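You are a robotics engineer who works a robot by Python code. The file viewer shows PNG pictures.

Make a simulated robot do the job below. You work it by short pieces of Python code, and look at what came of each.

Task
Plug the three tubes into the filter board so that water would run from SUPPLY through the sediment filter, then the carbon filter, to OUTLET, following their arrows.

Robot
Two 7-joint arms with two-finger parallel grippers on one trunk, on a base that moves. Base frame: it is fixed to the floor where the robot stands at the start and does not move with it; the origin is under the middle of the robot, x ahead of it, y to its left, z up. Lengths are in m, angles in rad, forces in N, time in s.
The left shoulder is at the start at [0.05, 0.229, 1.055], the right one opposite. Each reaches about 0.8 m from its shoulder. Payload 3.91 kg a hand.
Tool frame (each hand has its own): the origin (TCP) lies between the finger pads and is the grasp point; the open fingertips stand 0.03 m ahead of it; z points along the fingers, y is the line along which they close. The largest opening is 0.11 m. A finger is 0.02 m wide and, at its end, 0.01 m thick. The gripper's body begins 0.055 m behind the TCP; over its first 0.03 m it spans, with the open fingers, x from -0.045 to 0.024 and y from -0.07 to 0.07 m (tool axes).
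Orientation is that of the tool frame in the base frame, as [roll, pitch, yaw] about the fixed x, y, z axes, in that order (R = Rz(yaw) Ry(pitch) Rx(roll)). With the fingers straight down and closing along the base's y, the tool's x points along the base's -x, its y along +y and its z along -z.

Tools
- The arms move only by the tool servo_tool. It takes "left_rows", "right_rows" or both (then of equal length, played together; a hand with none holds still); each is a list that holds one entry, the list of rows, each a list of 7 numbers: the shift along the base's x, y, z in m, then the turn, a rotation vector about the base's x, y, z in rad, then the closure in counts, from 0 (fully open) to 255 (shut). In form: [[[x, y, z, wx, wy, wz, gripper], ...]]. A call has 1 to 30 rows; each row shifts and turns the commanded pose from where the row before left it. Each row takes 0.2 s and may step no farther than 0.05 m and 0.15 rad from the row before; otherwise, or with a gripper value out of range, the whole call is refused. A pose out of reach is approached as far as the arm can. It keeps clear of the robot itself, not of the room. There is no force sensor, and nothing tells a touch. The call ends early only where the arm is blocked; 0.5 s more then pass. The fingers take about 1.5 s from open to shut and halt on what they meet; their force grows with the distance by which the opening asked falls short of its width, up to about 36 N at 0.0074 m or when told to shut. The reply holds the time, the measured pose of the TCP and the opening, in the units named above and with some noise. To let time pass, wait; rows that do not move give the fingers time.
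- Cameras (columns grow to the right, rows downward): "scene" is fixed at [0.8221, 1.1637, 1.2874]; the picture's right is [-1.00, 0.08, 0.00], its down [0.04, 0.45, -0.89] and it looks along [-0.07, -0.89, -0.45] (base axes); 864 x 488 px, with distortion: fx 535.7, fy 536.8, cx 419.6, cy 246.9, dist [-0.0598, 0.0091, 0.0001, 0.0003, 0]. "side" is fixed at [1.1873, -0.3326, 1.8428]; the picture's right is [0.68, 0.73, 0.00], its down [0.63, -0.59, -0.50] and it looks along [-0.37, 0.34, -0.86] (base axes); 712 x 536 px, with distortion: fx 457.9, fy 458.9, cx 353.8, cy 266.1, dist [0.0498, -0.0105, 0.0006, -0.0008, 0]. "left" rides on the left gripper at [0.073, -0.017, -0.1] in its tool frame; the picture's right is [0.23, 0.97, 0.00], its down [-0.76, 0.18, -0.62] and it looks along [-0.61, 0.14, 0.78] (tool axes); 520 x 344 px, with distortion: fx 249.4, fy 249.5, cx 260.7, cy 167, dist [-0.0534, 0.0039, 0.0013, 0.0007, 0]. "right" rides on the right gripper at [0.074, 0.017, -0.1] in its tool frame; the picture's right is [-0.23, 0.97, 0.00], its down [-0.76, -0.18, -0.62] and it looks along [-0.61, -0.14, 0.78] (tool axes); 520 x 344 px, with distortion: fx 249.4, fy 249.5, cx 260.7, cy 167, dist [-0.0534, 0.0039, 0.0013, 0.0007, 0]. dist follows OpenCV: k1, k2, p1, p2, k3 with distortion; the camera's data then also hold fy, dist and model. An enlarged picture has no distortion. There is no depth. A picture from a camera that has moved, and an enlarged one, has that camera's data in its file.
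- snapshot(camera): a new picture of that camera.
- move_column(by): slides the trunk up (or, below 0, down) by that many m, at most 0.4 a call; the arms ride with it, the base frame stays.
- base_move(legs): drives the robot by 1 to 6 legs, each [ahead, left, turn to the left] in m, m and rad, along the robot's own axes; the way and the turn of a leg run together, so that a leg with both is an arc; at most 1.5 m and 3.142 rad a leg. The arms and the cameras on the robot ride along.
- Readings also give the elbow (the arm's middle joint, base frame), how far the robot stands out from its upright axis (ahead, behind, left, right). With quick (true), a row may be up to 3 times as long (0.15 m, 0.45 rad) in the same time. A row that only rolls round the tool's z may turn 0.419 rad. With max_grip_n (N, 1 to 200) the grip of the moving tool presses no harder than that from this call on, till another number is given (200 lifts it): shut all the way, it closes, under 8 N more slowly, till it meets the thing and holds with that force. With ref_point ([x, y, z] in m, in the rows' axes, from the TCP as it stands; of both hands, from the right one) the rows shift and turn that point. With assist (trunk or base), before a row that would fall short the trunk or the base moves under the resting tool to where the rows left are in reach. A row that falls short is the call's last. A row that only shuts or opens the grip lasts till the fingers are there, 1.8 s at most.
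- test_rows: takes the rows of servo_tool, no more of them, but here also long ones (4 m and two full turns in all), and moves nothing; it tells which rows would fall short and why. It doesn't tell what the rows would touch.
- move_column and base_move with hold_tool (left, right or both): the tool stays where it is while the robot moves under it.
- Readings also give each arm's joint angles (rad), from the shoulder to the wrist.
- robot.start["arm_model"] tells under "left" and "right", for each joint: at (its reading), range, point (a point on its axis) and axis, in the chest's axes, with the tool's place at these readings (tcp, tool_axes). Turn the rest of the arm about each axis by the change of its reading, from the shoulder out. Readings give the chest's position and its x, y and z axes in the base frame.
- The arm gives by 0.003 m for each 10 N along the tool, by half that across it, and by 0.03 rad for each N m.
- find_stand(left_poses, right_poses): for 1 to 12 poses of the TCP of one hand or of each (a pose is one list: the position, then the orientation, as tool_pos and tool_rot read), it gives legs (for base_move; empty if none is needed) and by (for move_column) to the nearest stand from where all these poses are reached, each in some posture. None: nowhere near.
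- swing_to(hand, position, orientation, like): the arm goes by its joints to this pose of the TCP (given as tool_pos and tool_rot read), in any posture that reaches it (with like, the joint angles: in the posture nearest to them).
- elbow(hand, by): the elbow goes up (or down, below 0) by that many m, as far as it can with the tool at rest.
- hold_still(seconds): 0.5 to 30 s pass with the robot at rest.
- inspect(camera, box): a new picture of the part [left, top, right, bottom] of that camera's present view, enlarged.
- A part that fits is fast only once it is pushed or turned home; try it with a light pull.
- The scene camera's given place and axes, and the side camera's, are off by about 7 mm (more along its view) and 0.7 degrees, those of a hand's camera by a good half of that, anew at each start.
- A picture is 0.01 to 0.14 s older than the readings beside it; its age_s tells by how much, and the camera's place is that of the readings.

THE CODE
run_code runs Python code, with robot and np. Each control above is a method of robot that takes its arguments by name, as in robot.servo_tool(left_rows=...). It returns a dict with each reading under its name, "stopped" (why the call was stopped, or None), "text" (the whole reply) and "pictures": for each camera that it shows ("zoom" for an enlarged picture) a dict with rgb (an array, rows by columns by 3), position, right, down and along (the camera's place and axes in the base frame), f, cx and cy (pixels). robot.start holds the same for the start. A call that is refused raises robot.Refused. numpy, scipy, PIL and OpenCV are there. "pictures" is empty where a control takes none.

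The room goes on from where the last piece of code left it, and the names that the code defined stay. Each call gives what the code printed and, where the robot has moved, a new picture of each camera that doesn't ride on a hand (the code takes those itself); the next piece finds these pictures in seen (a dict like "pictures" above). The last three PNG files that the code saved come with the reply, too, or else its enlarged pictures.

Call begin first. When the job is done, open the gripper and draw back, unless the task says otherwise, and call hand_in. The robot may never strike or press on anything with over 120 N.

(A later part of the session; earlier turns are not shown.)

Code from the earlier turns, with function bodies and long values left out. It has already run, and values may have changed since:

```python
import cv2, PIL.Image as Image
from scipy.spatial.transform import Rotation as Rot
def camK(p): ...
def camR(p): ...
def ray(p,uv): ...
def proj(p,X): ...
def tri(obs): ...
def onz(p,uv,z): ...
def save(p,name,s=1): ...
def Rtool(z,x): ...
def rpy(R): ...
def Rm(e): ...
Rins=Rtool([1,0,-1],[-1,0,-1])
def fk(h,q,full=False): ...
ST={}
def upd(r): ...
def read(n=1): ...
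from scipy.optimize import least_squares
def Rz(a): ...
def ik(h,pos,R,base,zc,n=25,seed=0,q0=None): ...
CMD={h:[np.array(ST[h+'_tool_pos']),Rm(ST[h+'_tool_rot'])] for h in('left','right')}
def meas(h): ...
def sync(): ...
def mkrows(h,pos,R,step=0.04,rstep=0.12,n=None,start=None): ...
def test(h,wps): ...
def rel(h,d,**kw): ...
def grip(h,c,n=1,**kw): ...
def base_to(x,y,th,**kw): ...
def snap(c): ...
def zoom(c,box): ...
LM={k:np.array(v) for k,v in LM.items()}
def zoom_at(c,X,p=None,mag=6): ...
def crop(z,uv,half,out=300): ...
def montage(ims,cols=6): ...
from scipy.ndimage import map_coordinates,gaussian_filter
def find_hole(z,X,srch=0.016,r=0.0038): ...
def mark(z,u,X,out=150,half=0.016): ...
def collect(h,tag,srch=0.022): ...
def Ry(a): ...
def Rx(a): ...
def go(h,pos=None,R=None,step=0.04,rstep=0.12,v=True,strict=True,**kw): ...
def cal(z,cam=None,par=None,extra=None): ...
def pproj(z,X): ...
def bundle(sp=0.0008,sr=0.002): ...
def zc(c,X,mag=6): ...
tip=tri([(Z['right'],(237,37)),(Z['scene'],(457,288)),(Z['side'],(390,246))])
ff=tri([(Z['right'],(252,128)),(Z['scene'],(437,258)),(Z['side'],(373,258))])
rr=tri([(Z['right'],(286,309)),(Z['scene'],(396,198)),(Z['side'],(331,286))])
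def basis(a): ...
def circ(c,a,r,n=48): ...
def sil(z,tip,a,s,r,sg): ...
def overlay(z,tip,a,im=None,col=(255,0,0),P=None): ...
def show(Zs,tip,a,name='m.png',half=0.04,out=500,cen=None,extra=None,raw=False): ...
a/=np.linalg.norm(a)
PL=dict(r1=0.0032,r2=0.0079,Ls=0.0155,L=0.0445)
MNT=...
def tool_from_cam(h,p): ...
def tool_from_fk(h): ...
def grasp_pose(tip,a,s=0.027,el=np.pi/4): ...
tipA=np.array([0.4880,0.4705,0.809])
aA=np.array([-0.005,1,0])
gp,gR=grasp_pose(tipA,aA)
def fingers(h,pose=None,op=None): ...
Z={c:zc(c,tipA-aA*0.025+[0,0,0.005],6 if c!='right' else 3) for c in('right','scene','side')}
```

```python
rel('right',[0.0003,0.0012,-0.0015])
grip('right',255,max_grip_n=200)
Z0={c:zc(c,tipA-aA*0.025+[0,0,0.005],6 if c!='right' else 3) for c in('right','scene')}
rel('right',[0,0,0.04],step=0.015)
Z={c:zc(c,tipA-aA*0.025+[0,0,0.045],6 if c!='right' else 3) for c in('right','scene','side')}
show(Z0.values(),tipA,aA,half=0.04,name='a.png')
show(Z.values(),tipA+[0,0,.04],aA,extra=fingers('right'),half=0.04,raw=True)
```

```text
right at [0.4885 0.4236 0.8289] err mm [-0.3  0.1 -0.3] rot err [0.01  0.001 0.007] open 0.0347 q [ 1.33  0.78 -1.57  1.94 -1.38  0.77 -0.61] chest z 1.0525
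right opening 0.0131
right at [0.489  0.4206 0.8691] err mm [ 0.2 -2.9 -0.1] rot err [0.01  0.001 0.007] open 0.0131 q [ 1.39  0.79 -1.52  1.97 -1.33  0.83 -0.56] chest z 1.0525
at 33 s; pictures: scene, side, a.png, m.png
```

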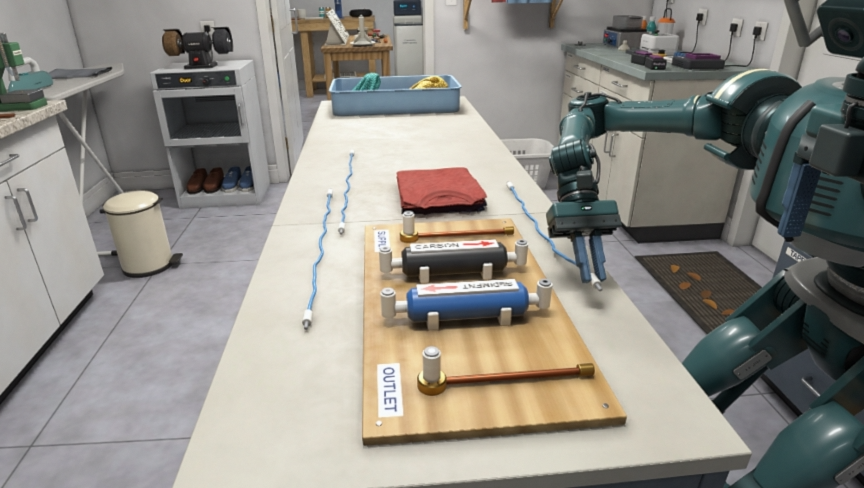

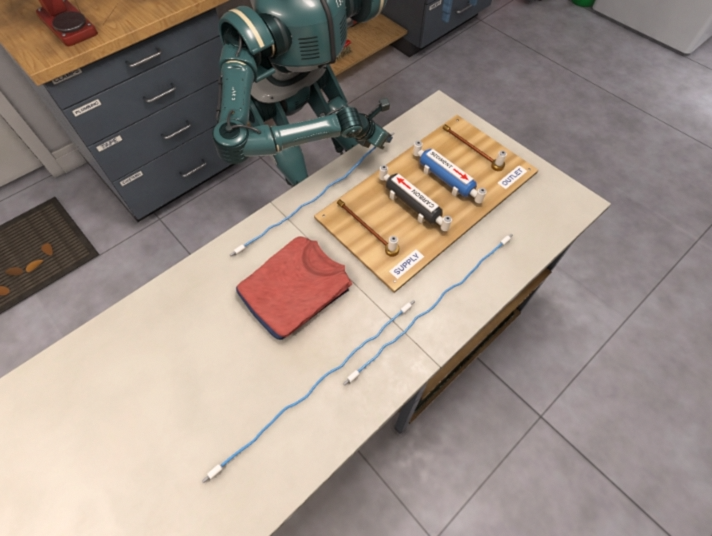

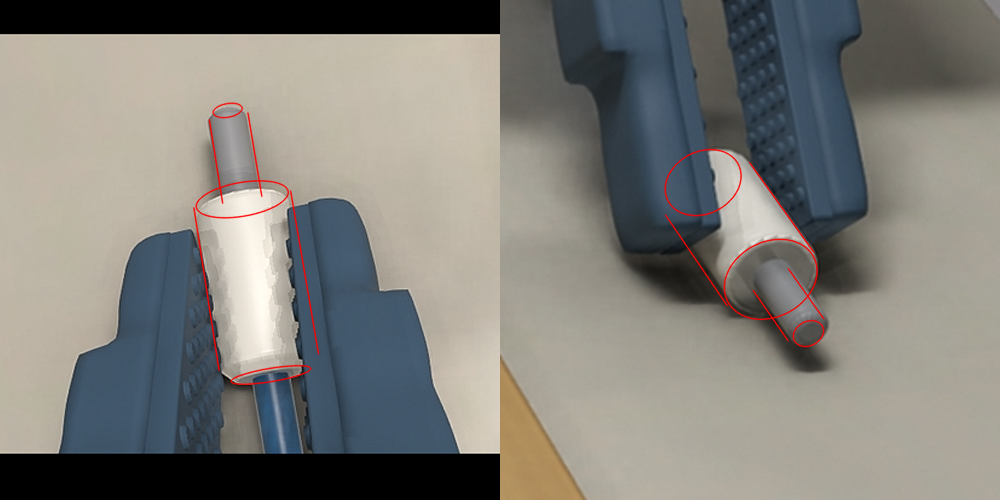

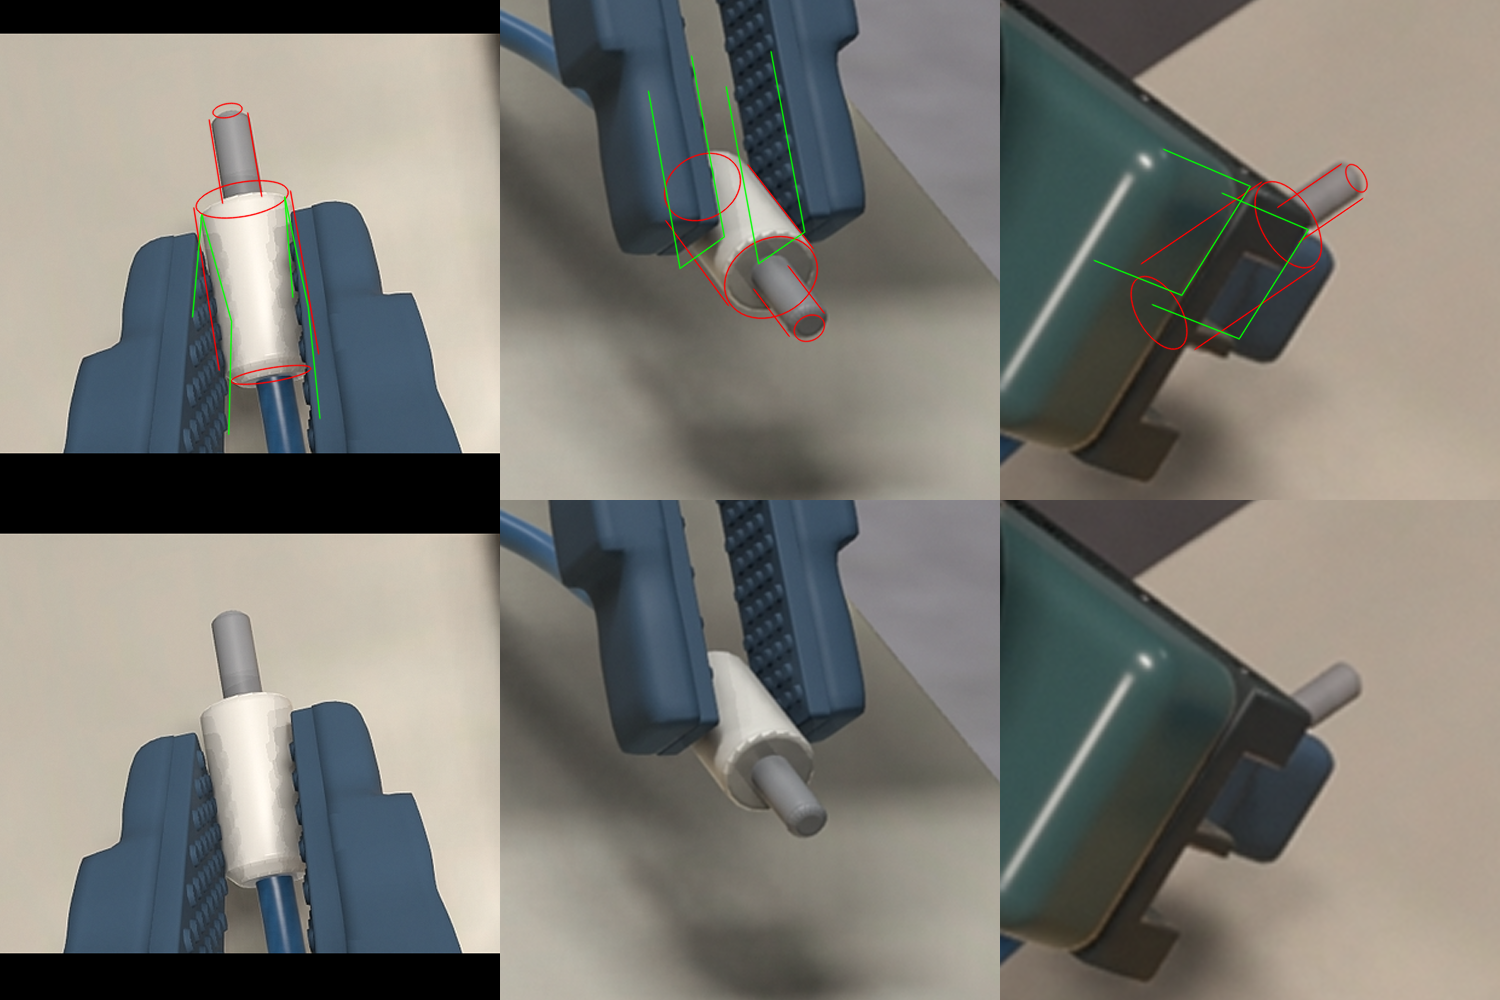

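```python
HOLD={'right':[np.array([0.0191,0,0.0491]),np.array([1,0,1])/2**.5]}
def tcp_for(h,tip,R): return np.array(tip)-R@HOLD[h][0]
hov=tcp_for('right',LM['carb_out']+[0,0,0.03],Rins)
test('right',[([0.50,0.38,0.96],None),([0.52,0.34,0.97],Rins),(hov,None)])
go('right',[0.50,0.38,0.96],None,step=0.025)
go('right',[0.52,0.34,0.97],Rins,rstep=0.1)
go('right',hov,None,step=0.015)
def plug_now(h):
    p,R=CMD[h];return p+R@HOLD[h][0],R@HOLD[h][1]
t,a=plug_now('right')
Z={c:zc(c,t,6 if c!='right' else 3) for c in('right','scene','side')}
show(Z.values(),t,a,half=0.045,raw=True,cen=t)
```

```text
every row is in reach
right at [0.4985 0.3794 0.9597] err mm [-1.5 -0.6 -0.3] rot err [0.01  0.001 0.007] open 0.0131 q [ 1.52  0.89 -1.37  1.95 -1.12  1.05 -0.6 ] chest z 1.0525
right at [0.5199 0.3393 0.9711] err mm [-0.1 -0.7  1.1] rot err [-0.001 -0.002  0.004] open 0.013 q [ 1.89  0.7  -1.71  2.3  -2.13  1.49 -1.49] chest z 1.0565
right at [0.5622 0.3316 0.9529] err mm [ 1.9 -3.3  0.2] rot err [0.    0.    0.004] open 0.013 q [ 1.84  0.7  -1.75  2.17 -2.2   1.4  -1.58] chest z 1.0565
at 43 s; pictures: scene, side, m.png
```

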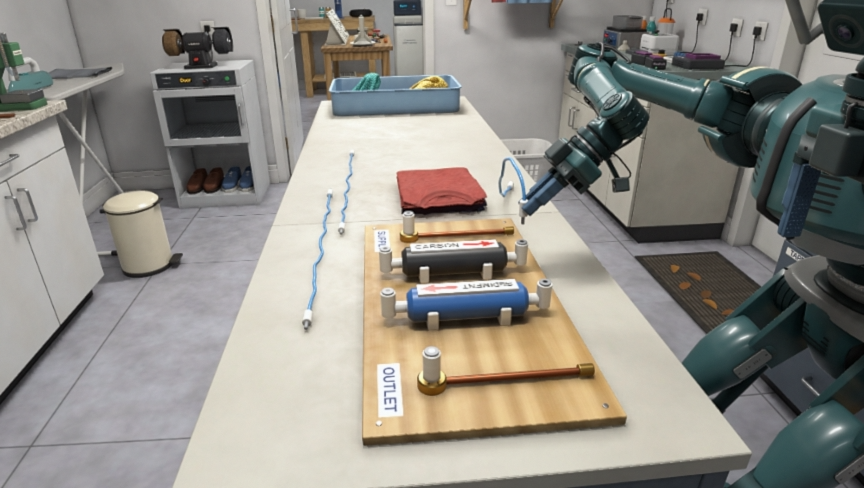

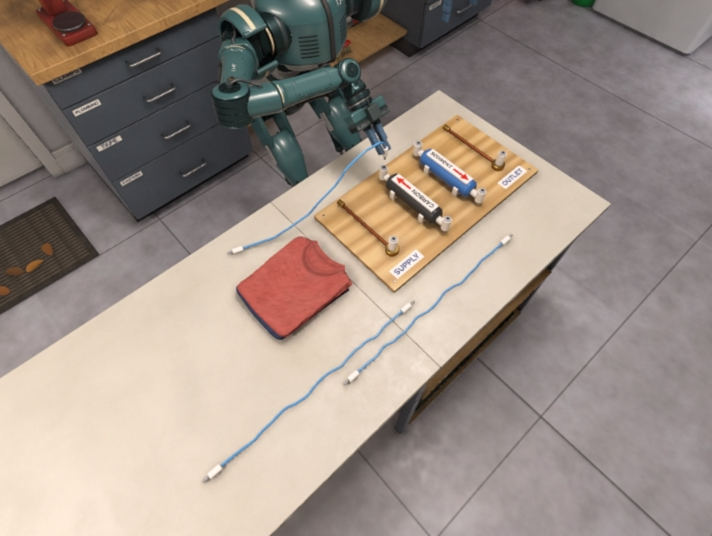

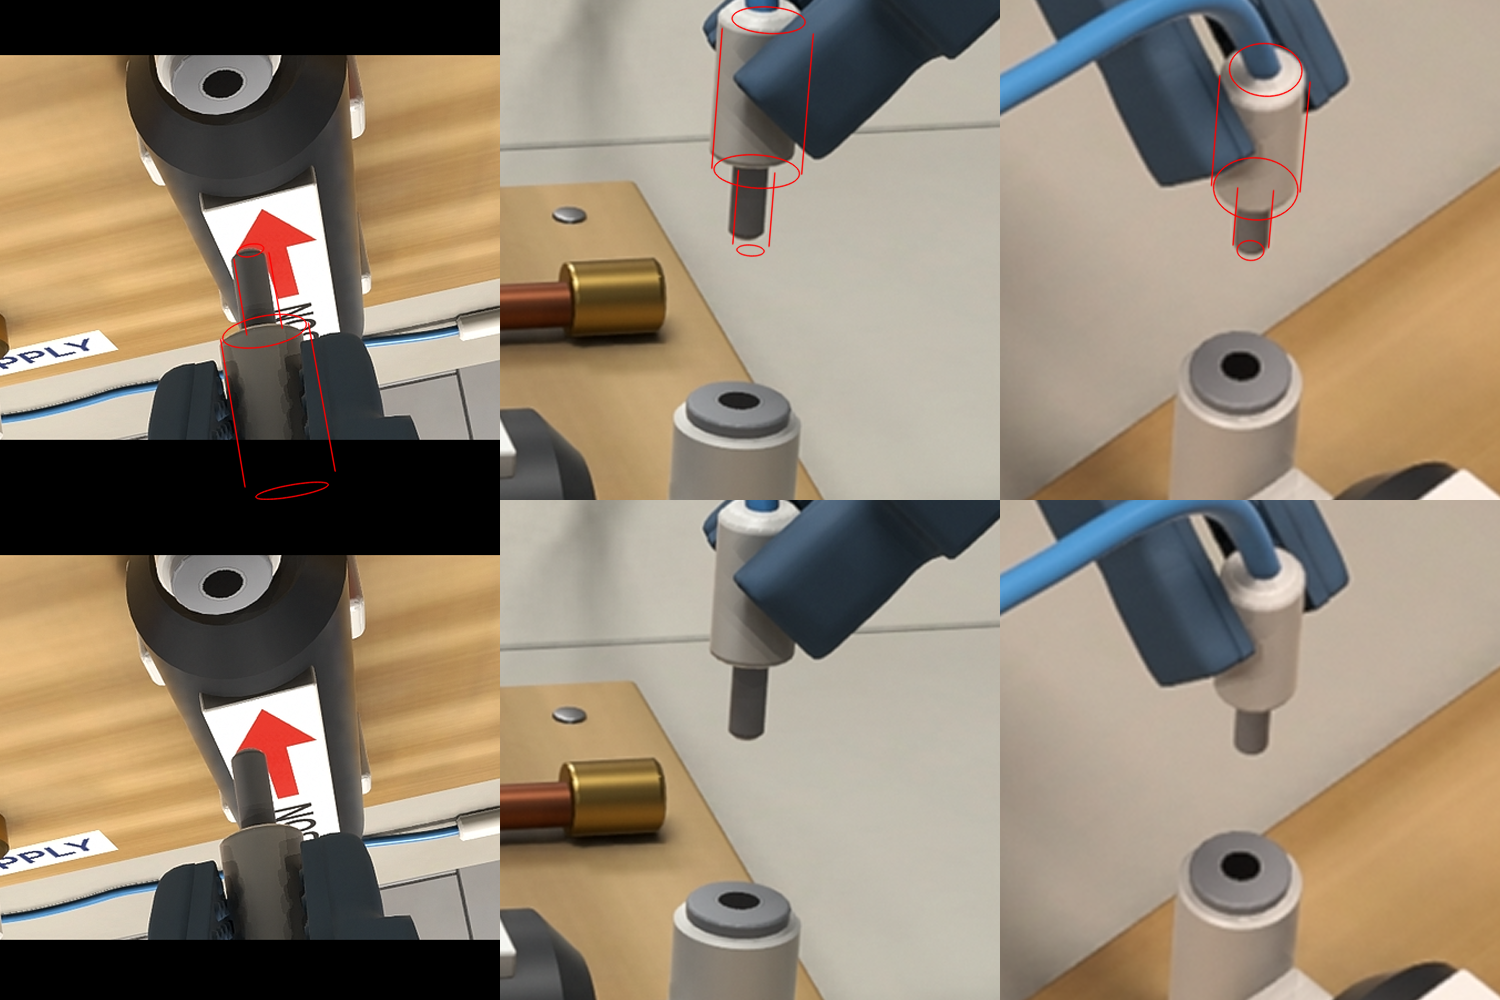

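```python
def anchor(z,X,srch=0.005):
    u,b=find_hole(z,X,srch=srch);z=dict(z);d=u-proj(z,X)[0]
    if b>15: z['cx']+=d[0];z['cy']+=d[1]
    print('  anchor',z['cam'],round(b),np.round(d/z['f']*np.linalg.norm(X-z['position'])*1e3,2),'mm')
    return z
def outline(z,tip,a,sleeve=True):
    X=[];N=[];u0=pproj(z,tip);ad=pproj(z,tip+a*0.001)-u0;ad/=np.linalg.norm(ad);nd=np.array([-ad[1],ad[0]])
    vw=tip-z['position'];vw/=np.linalg.norm(vw);ca=vw@a;sa=np.sqrt(1-ca*ca)
    smax=PL['Ls']-0.001-(PL['r2']*ca/sa if ca>0 else 0)
    for sg in(1,-1):
        for r,ss in[(PL['r1'],np.linspace(0.0015,max(smax,0.003),10))]+([(PL['r2'],np.linspace(PL['Ls']+0.002,PL['L']-0.004,12))] if sleeve else []):
            for s in ss:
                x=sil(z,tip,a,s,r,sg);X.append(x);N.append(nd*np.sign((pproj(z,x)-pproj(z,tip-a*s))@nd))
    C=np.vstack([circ(tip,a,PL['r1']-0.0008,90),circ(tip-a*0.0008,a,PL['r1'],90)]);U=proj(z,C)
    for ph in np.linspace(-1.0,1.0,11):
        d=ad*np.cos(ph)+nd*np.sin(ph);X.append(C[np.argmax(U@d)]);N.append(d)
    return np.array(X),np.array(N)
def edge_strength(G,U,N):
    f=lambda A:map_coordinates(A,[U[...,1],U[...,0]],order=1,mode='constant')
    return np.sqrt(sum((f(gx)*N[...,0]+f(gy)*N[...,1])**2 for gx,gy in G))
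def grads(z,X):
    s=z['f']/np.linalg.norm(X-z['position']);sg=max(0.8,0.00025*s);im=np.sqrt(z['rgb'].astype(float)+5)
    return [(gaussian_filter(im[...,c],sg,order=(0,1))*s*1e-3,gaussian_filter(im[...,c],sg,order=(1,0))*s*1e-3) for c in range(3)],s
def fit_plug(Zs,tip,a,sleeve=True,coarse=0.004,asig=0.05,psig=0.01):
    Zs=list(Zs);GS=[grads(z,tip) for z in Zs];tip=np.array(tip,float);a=np.array(a,float);a/=np.linalg.norm(a);a0=a.copy();t0=tip.copy()
    if coarse:
        g=np.arange(-coarse,coarse+1e-6,0.0004);D=np.stack(np.meshgrid(g,g,g),-1).reshape(-1,3);tot=np.zeros(len(D))
        for z,(G,s) in zip(Zs,GS):
            X,N=outline(z,tip,a,False);U=proj(z,X);J=np.array([(pproj(z,tip+e*1e-3)-pproj(z,tip))*1e3 for e in np.eye(3)])
            e=edge_strength(G,U[None]+(D@J)[:,None],N[None]);tot+=np.sqrt(e).mean(1)
        tip=tip+D[np.argmax(tot)]
    for w in(0.0012,0.001,0.0007,0.0006):
        data=[]
        for z,(G,s) in zip(Zs,GS):
            X,N=outline(z,tip,a,sleeve);U=proj(z,X);o=np.linspace(-w,w,25)*s
            e=edge_strength(G,U[:,None]+o[None,:,None]*N[:,None],N[:,None]);i=e.argmax(1);m=e.max(1);ok=(i>0)&(i<24)&(m>0.6)
            data.append((z,X[ok],N[ok],(U+o[i][:,None]*N)[ok],s))
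        u,v=basis(a)
        def f(x):
            Rr=Rot.from_rotvec(x[3]*u+x[4]*v).as_matrix();res=[]
            for z,X,N,T,s in data:
                if len(X): res.append(((proj(z,(X-tip)@Rr.T+tip+x[:3])-T)*N).sum(1)/s/0.0002)
            return np.concatenate(res+[(Rr@a-a0)/asig,(tip+x[:3]-t0)/psig])
        o=least_squares(f,np.zeros(5),loss='cauchy',x_scale=[1e-3]*3+[.03]*2,diff_step=None)
        a=Rot.from_rotvec(o.x[3]*u+o.x[4]*v).apply(a);tip=tip+o.x[:3]
    print('  fit n',[len(d[1]) for d in data],'med res mm %.2f'%(np.median(abs(o.fun))*0.2),'tip',tip,'axis',a)
    return tip,a
Za=[anchor(z,LM['carb_out']) for z in Z.values()]
t2,a2=fit_plug(Za,t,a)
print('rel port mm',(t2-LM['carb_out'])*1e3)
show(Za,t2,a2,half=0.035,cen=t2-a2*0.005)
```

```text
anchor right 105 [-0.31 -3.11] mm
  anchor scene 67 [0.11 0.07] mm
  anchor side 55 [-0.03 -0.01] mm
  fit n [35, 43, 44] med res mm 0.10 tip [0.5825 0.334  0.9075] axis [ 0.022   0.0169 -0.9996]
rel port mm [ 0.9926 -0.9735 33.0518]
at 43 s; pictures: m.png
```

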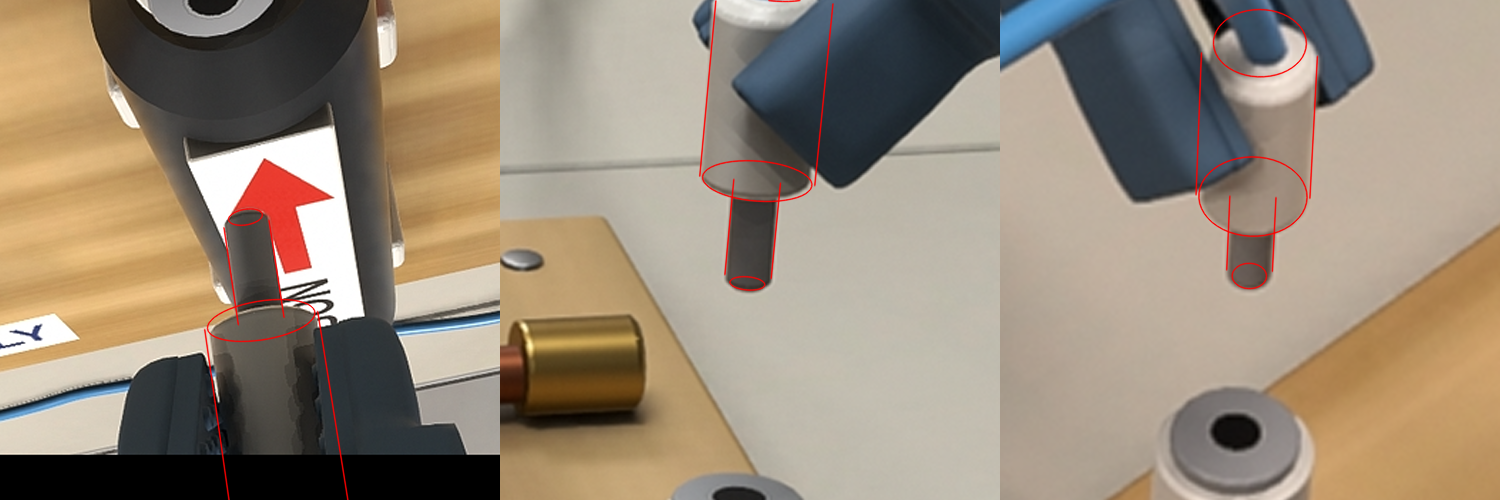

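```python
PL['r2']=0.0075
t2,a2=fit_plug(Za,t2,a2,coarse=0)
def set_hold(h,t,a):
    p,R=CMD[h];HOLD[h]=[R.T@(t-p),R.T@a];print('  hold',HOLD[h])
def upright(h):
    t,a=plug_now(h);w=np.cross(a,[0,0,-1.]);return Rot.from_rotvec(w/np.linalg.norm(w)*np.arcsin(np.linalg.norm(w))).as_matrix()@CMD[h][1]
def look(h,port,cams=None,name='m.png',sleeve=True,coarse=0.003):
    t,a=plug_now(h);cen=(t+LM[port])/2+[0,0,0.01]
    Zs=[anchor(zc(c,cen,6 if c in('scene','side') else 3),LM[port]) for c in (cams or (h,'scene','side'))]
    t2,a2=fit_plug(Zs,t,a,sleeve=sleeve,coarse=coarse);print('rel port mm',np.round((t2-LM[port])*1e3,2))
    show(Zs,t2,a2,half=0.032,cen=cen,name=name,extra=[circ(LM[port],np.array([0,0,1.]),0.0038)]);return t2,a2,Zs
set_hold('right',t2,a2)
Ru=upright('right')
go('right',tcp_for('right',LM['carb_out']+[0,0,0.005],Ru),Ru,step=0.008)
upd(robot.hold_still(seconds=0.5))
t2,a2,Zs=look('right','carb_out')
```

```text
fit n [36, 45, 44] med res mm 0.10 tip [0.5824 0.334  0.9075] axis [ 0.0034  0.0201 -0.9998]
  hold [array([ 0.0163, -0.001 ,  0.0476]), array([0.7045, 0.0201, 0.7094])]
right at [0.5594 0.3359 0.9233] err mm [-0.1 -0.9 -1.5] rot err [-0.003 -0.001  0.002] open 0.013 q [ 1.78  0.67 -1.79  2.17 -2.27  1.4  -1.54] chest z 1.0565
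  anchor right 27 [ 0.16 -1.63] mm
  anchor scene 13 [0.23 0.03] mm
  anchor side 13 [-0.07  0.02] mm
  fit n [40, 45, 37] med res mm 0.10 tip [0.5802 0.3355 0.8782] axis [ 0.0033  0.0135 -0.9999]
rel port mm [-1.27  0.57  3.69]
at 49 s; pictures: scene, side, m.png
```

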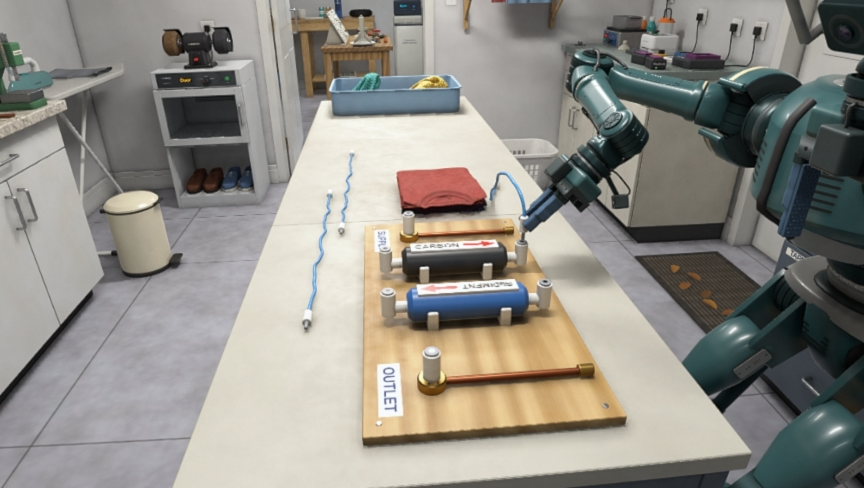

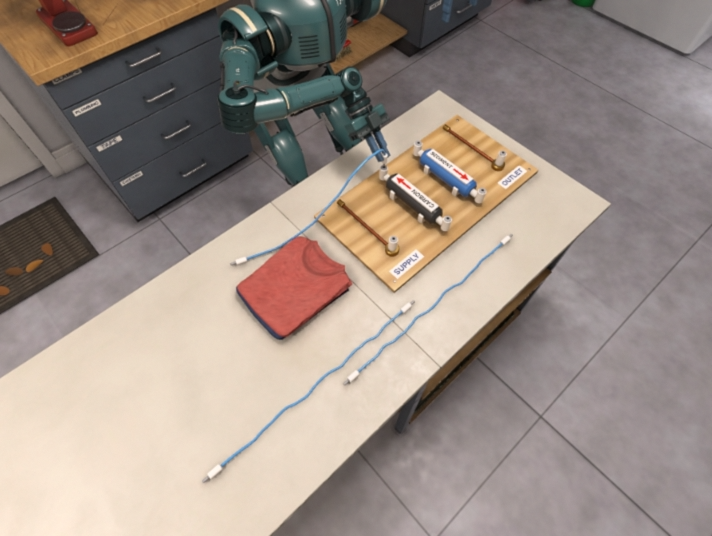

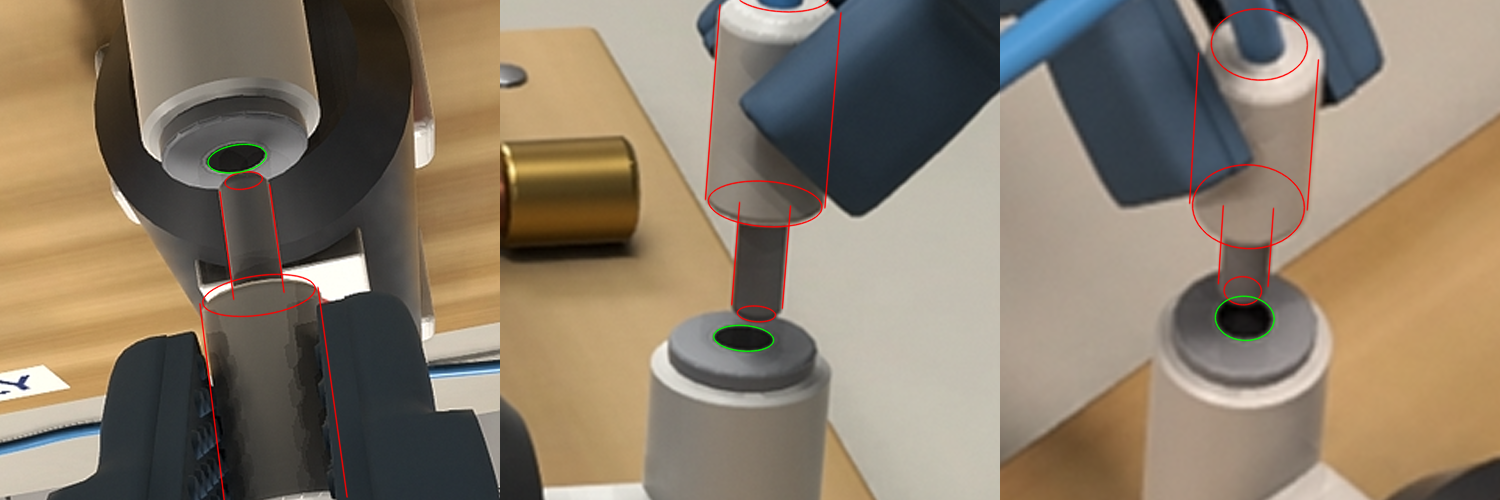

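```python
set_hold('right',t2,a2)
go('right',tcp_for('right',LM['carb_out']+[0,0,0.003],CMD['right'][1]))
upd(robot.hold_still(seconds=0.5))
t2,a2,Zs=look('right','carb_out',coarse=0.002)
```

```text
hold [array([ 0.0181, -0.0004,  0.0477]), array([0.7019, 0.0335, 0.7115])]
right at [0.5603 0.336  0.9227] err mm [-0.5 -0.2 -1.4] rot err [-0.002  0.001  0.004] open 0.013 q [ 1.78  0.68 -1.8   2.17 -2.28  1.4  -1.54] chest z 1.0565
  anchor right 4 [ 1.3  -0.15] mm
  anchor scene 1 [-0.69 -0.24] mm
  anchor side -15 [0.61 1.27] mm
  fit n [45, 44, 40] med res mm 0.19 tip [0.5814 0.3347 0.8764] axis [-0.0084  0.0249 -0.9997]
rel port mm [-0.11 -0.27  1.96]
at 56 s; pictures: scene, side, m.png
```

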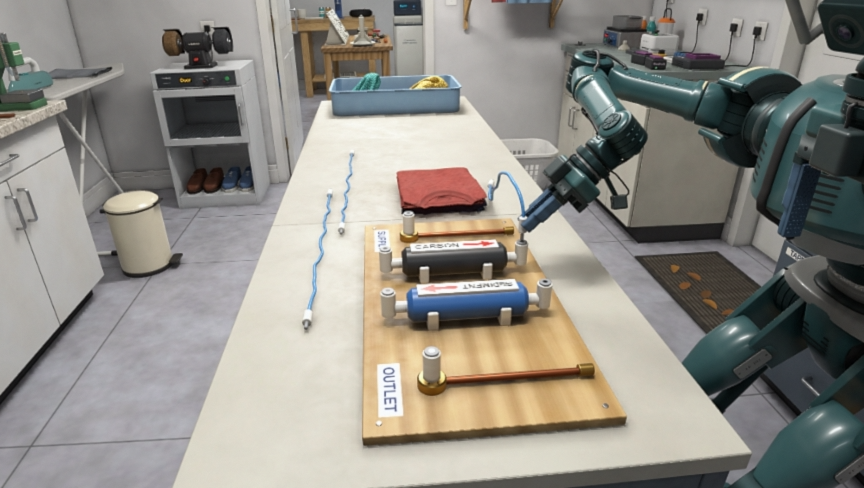

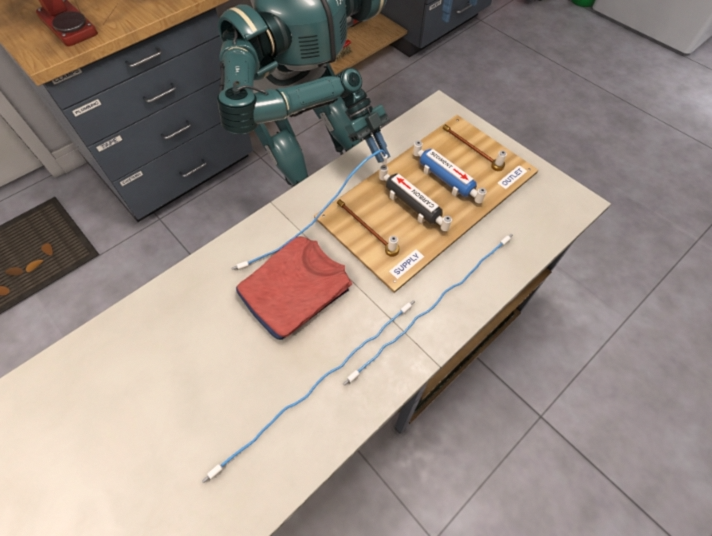

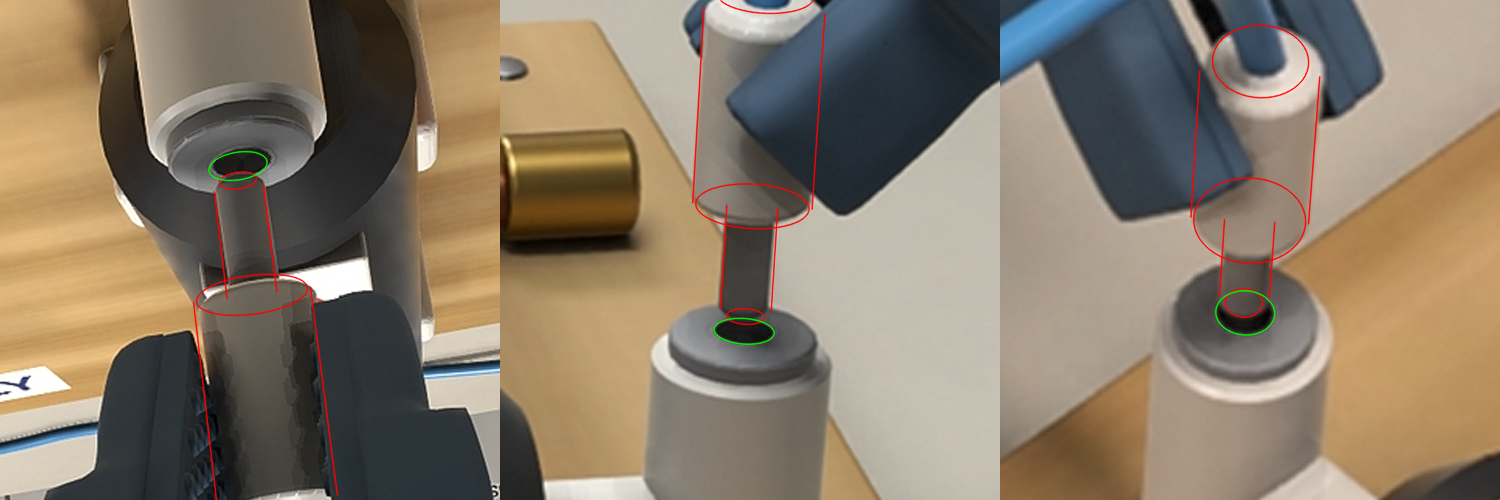

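```python
def peek(h,port,name='m.png',cams=None,half=0.03,out=500):
    cen=LM[port]+[0,0,0.012];ims=[];Zs=[]
    for c in (cams or (h,'scene','side')):
        z=zc(c,cen,6 if c in('scene','side') else 3);Zs.append(z);d=(cen-z['position'])@z['along'];ims.append(crop(z,proj(z,cen)[0],half*z['f']/d,out))
    if name: save(np.hstack(ims),name)
    return np.hstack(ims)
z_start=CMD['right'][0][2]
rel('right',[0,0,-0.009],step=0.002)
peek('right','carb_out');
```

```text
right at [0.5621 0.3343 0.915 ] err mm [ 1.3 -1.9 -0.1] rot err [-0.003 -0.004  0.003] open 0.013 q [ 1.77  0.67 -1.81  2.17 -2.31  1.39 -1.53] chest z 1.0565
at 61 s; pictures: scene, side, m.png
```

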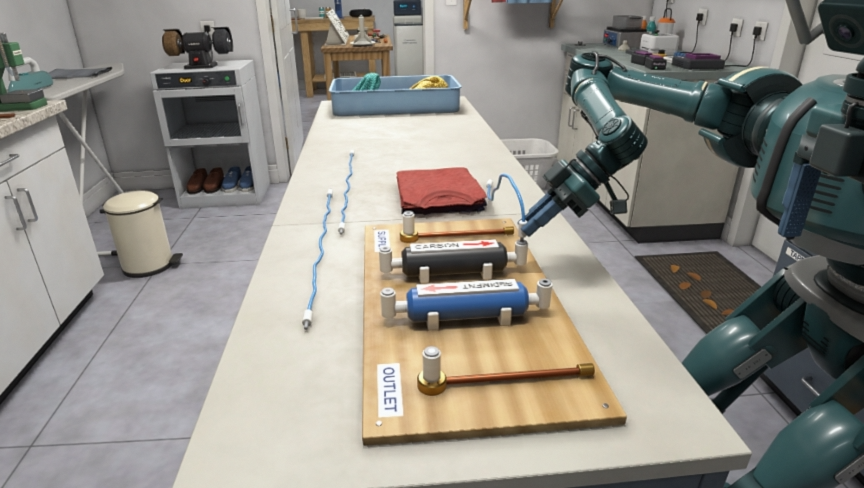

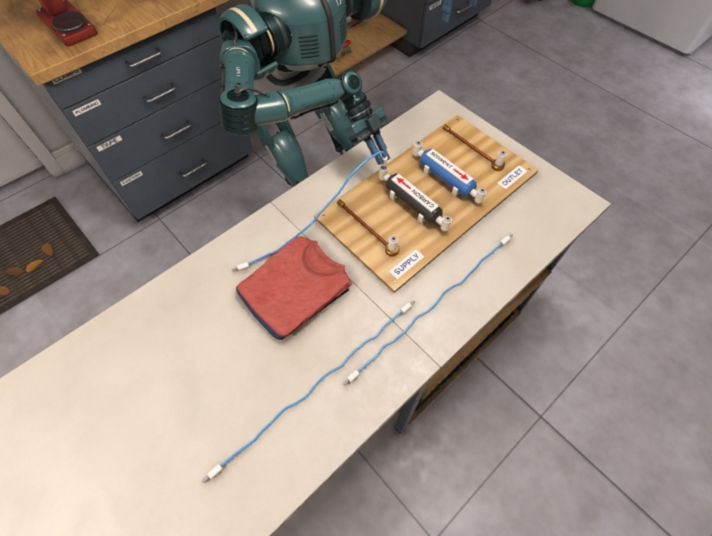

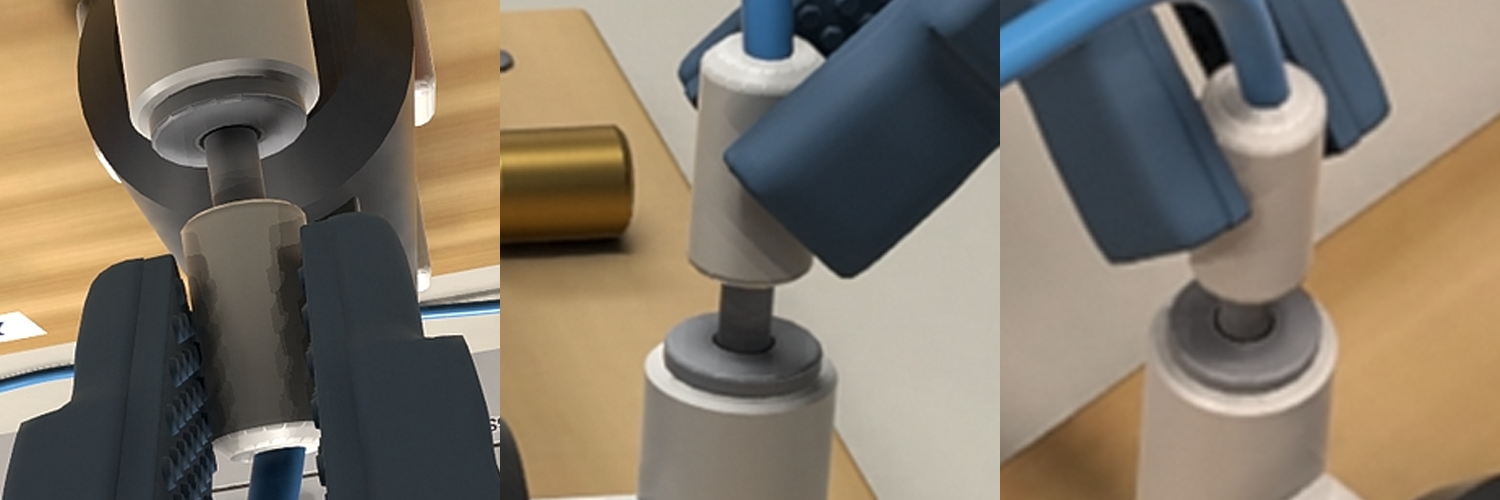

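```python
rows=[]
for d in(0.005,0.004,0.003):
    rel('right',[0,0,-d],step=0.002);rows.append(peek('right','carb_out',None,cams=('right','scene'),out=400))
save(np.vstack(rows),'m.png')
```

```text
right at [0.56   0.3351 0.9113] err mm [-0.8 -1.1  1.2] rot err [-0.003 -0.     0.004] open 0.013 q [ 1.76  0.67 -1.81  2.17 -2.31  1.39 -1.52] chest z 1.0565
right at [0.5602 0.3344 0.9099] err mm [-0.6 -1.8  3.8] rot err [-0.002 -0.004  0.003] open 0.013 q [ 1.78  0.67 -1.83  2.17 -2.31  1.38 -1.51] chest z 1.0559
right at [0.5588 0.3357 0.9096] err mm [-2.  -0.5  6.5] rot err [-0.001 -0.011  0.005] open 0.013 q [ 1.78  0.67 -1.84  2.17 -2.32  1.38 -1.51] chest z 1.0559
at 68 s; pictures: scene, side, m.png
```

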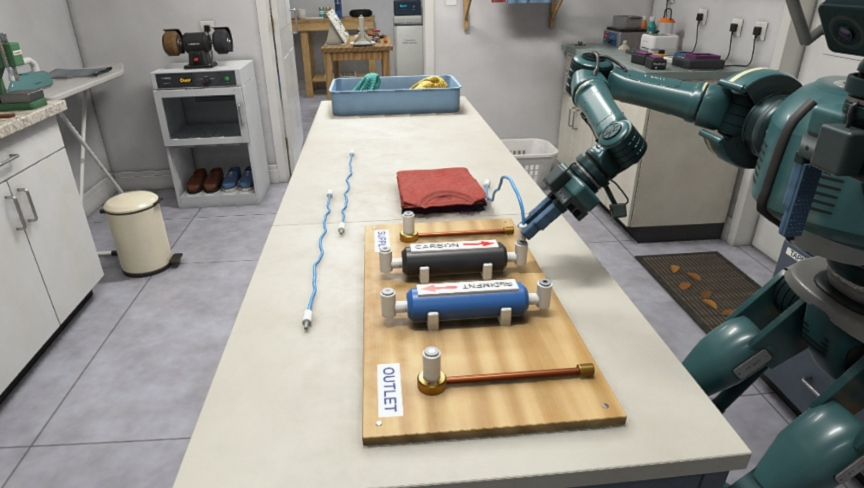

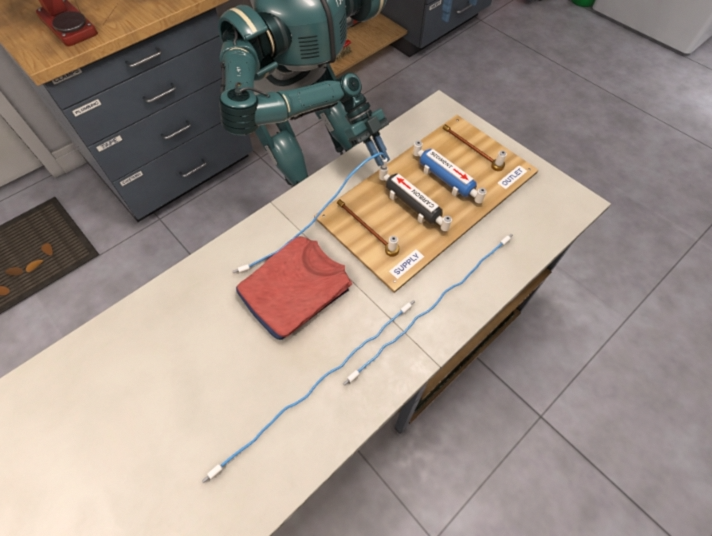

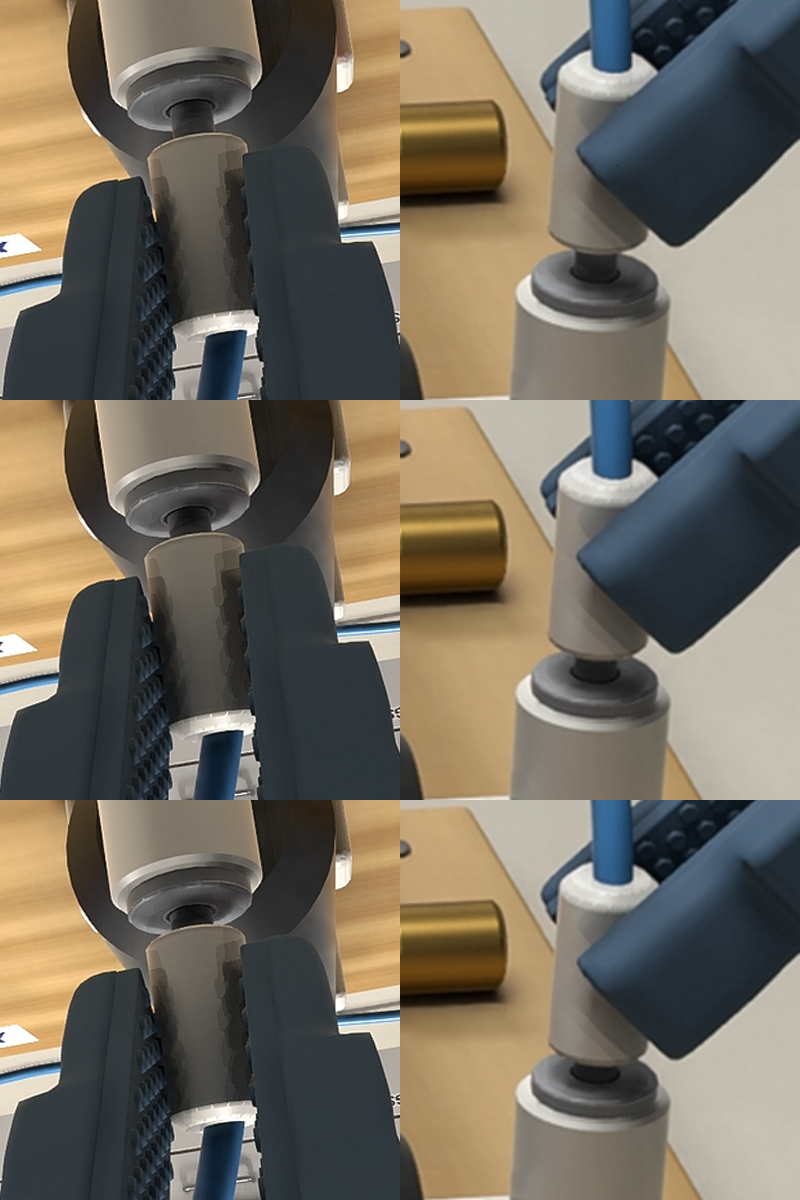

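```python
rows=[]
for d in([0.002,0,-0.001],[0.0006,0,-0.002],[0.0006,0,-0.002]):
    rel('right',d,step=0.002,strict=False);rows.append(peek('right','carb_out',None,cams=('right','scene'),out=400))
save(np.vstack(rows),'m.png')
```

```text
right at [0.5593 0.3357 0.9079] err mm [-3.5 -0.5  5.8] rot err [-0.003 -0.008  0.004] open 0.013 q [ 1.77  0.66 -1.84  2.17 -2.32  1.38 -1.5 ] chest z 1.0552
right at [0.5596 0.3352 0.905 ] err mm [-3.8 -1.   4.9] rot err [-0.003 -0.003  0.003] open 0.013 q [ 1.77  0.66 -1.84  2.16 -2.33  1.37 -1.51] chest z 1.0551
right at [0.5603 0.3355 0.9037] err mm [-3.7 -0.7  5.6] rot err [-0.003 -0.003  0.003] open 0.013 q [ 1.77  0.66 -1.84  2.16 -2.33  1.37 -1.51] chest z 1.0552
at 72 s; pictures: scene, side, m.png
```

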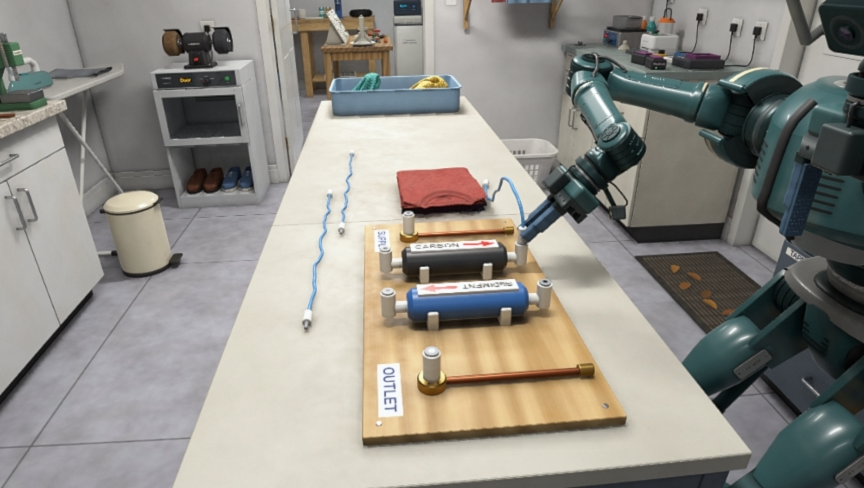

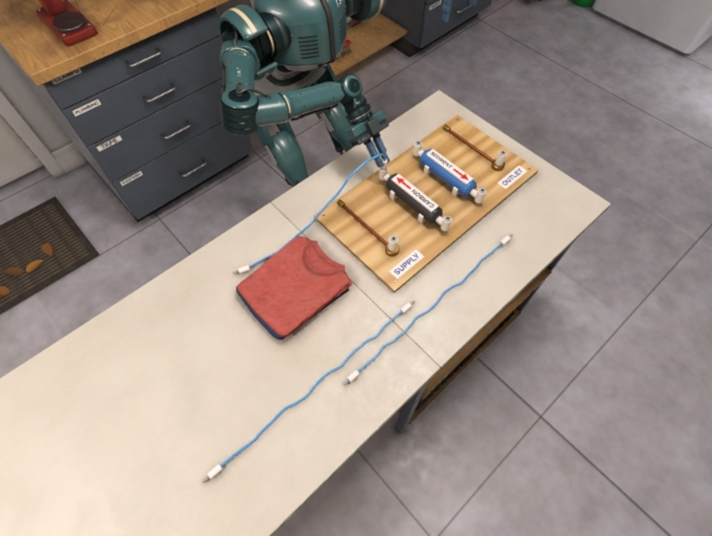

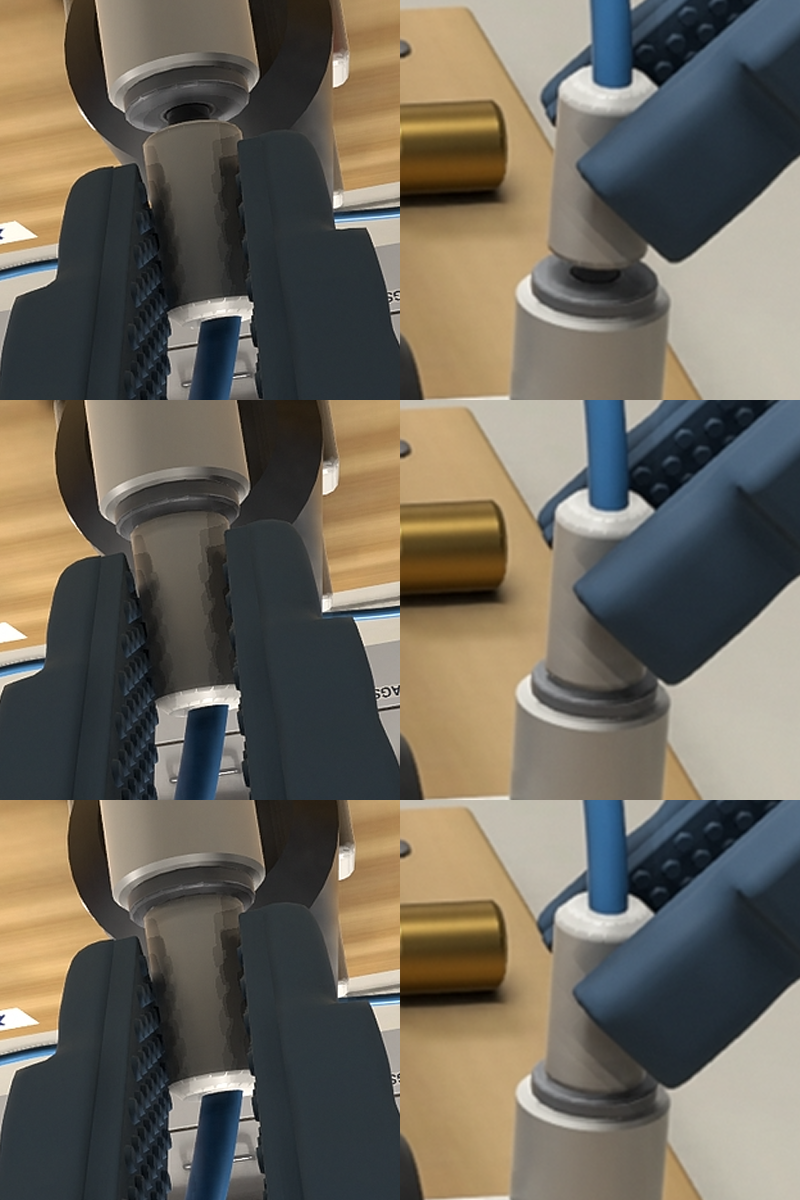

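```python
rows=[]
for d in([-0.0032,0,0.0055],[-0.0007,0,0.003],[0.0007,0,-0.0035]):
    rel('right',d,step=0.002,strict=False);rows.append(peek('right','carb_out',None,cams=('right','scene'),out=400))
save(np.vstack(rows),'m.png')
```

```text
right at [0.5605 0.3355 0.9038] err mm [-0.3 -0.7  0.2] rot err [-0.005 -0.     0.002] open 0.013 q [ 1.77  0.66 -1.84  2.17 -2.32  1.38 -1.51] chest z 1.0542
right at [0.5605 0.3353 0.9039] err mm [ 0.4 -0.9 -2.7] rot err [-0.001  0.001  0.005] open 0.013 q [ 1.77  0.67 -1.84  2.17 -2.32  1.37 -1.51] chest z 1.0542
right at [0.5605 0.3352 0.9038] err mm [-0.3 -1.   0.7] rot err [0.001 0.001 0.007] open 0.013 q [ 1.77  0.67 -1.84  2.17 -2.32  1.37 -1.51] chest z 1.0544
at 74 s; pictures: scene, side, m.png
```

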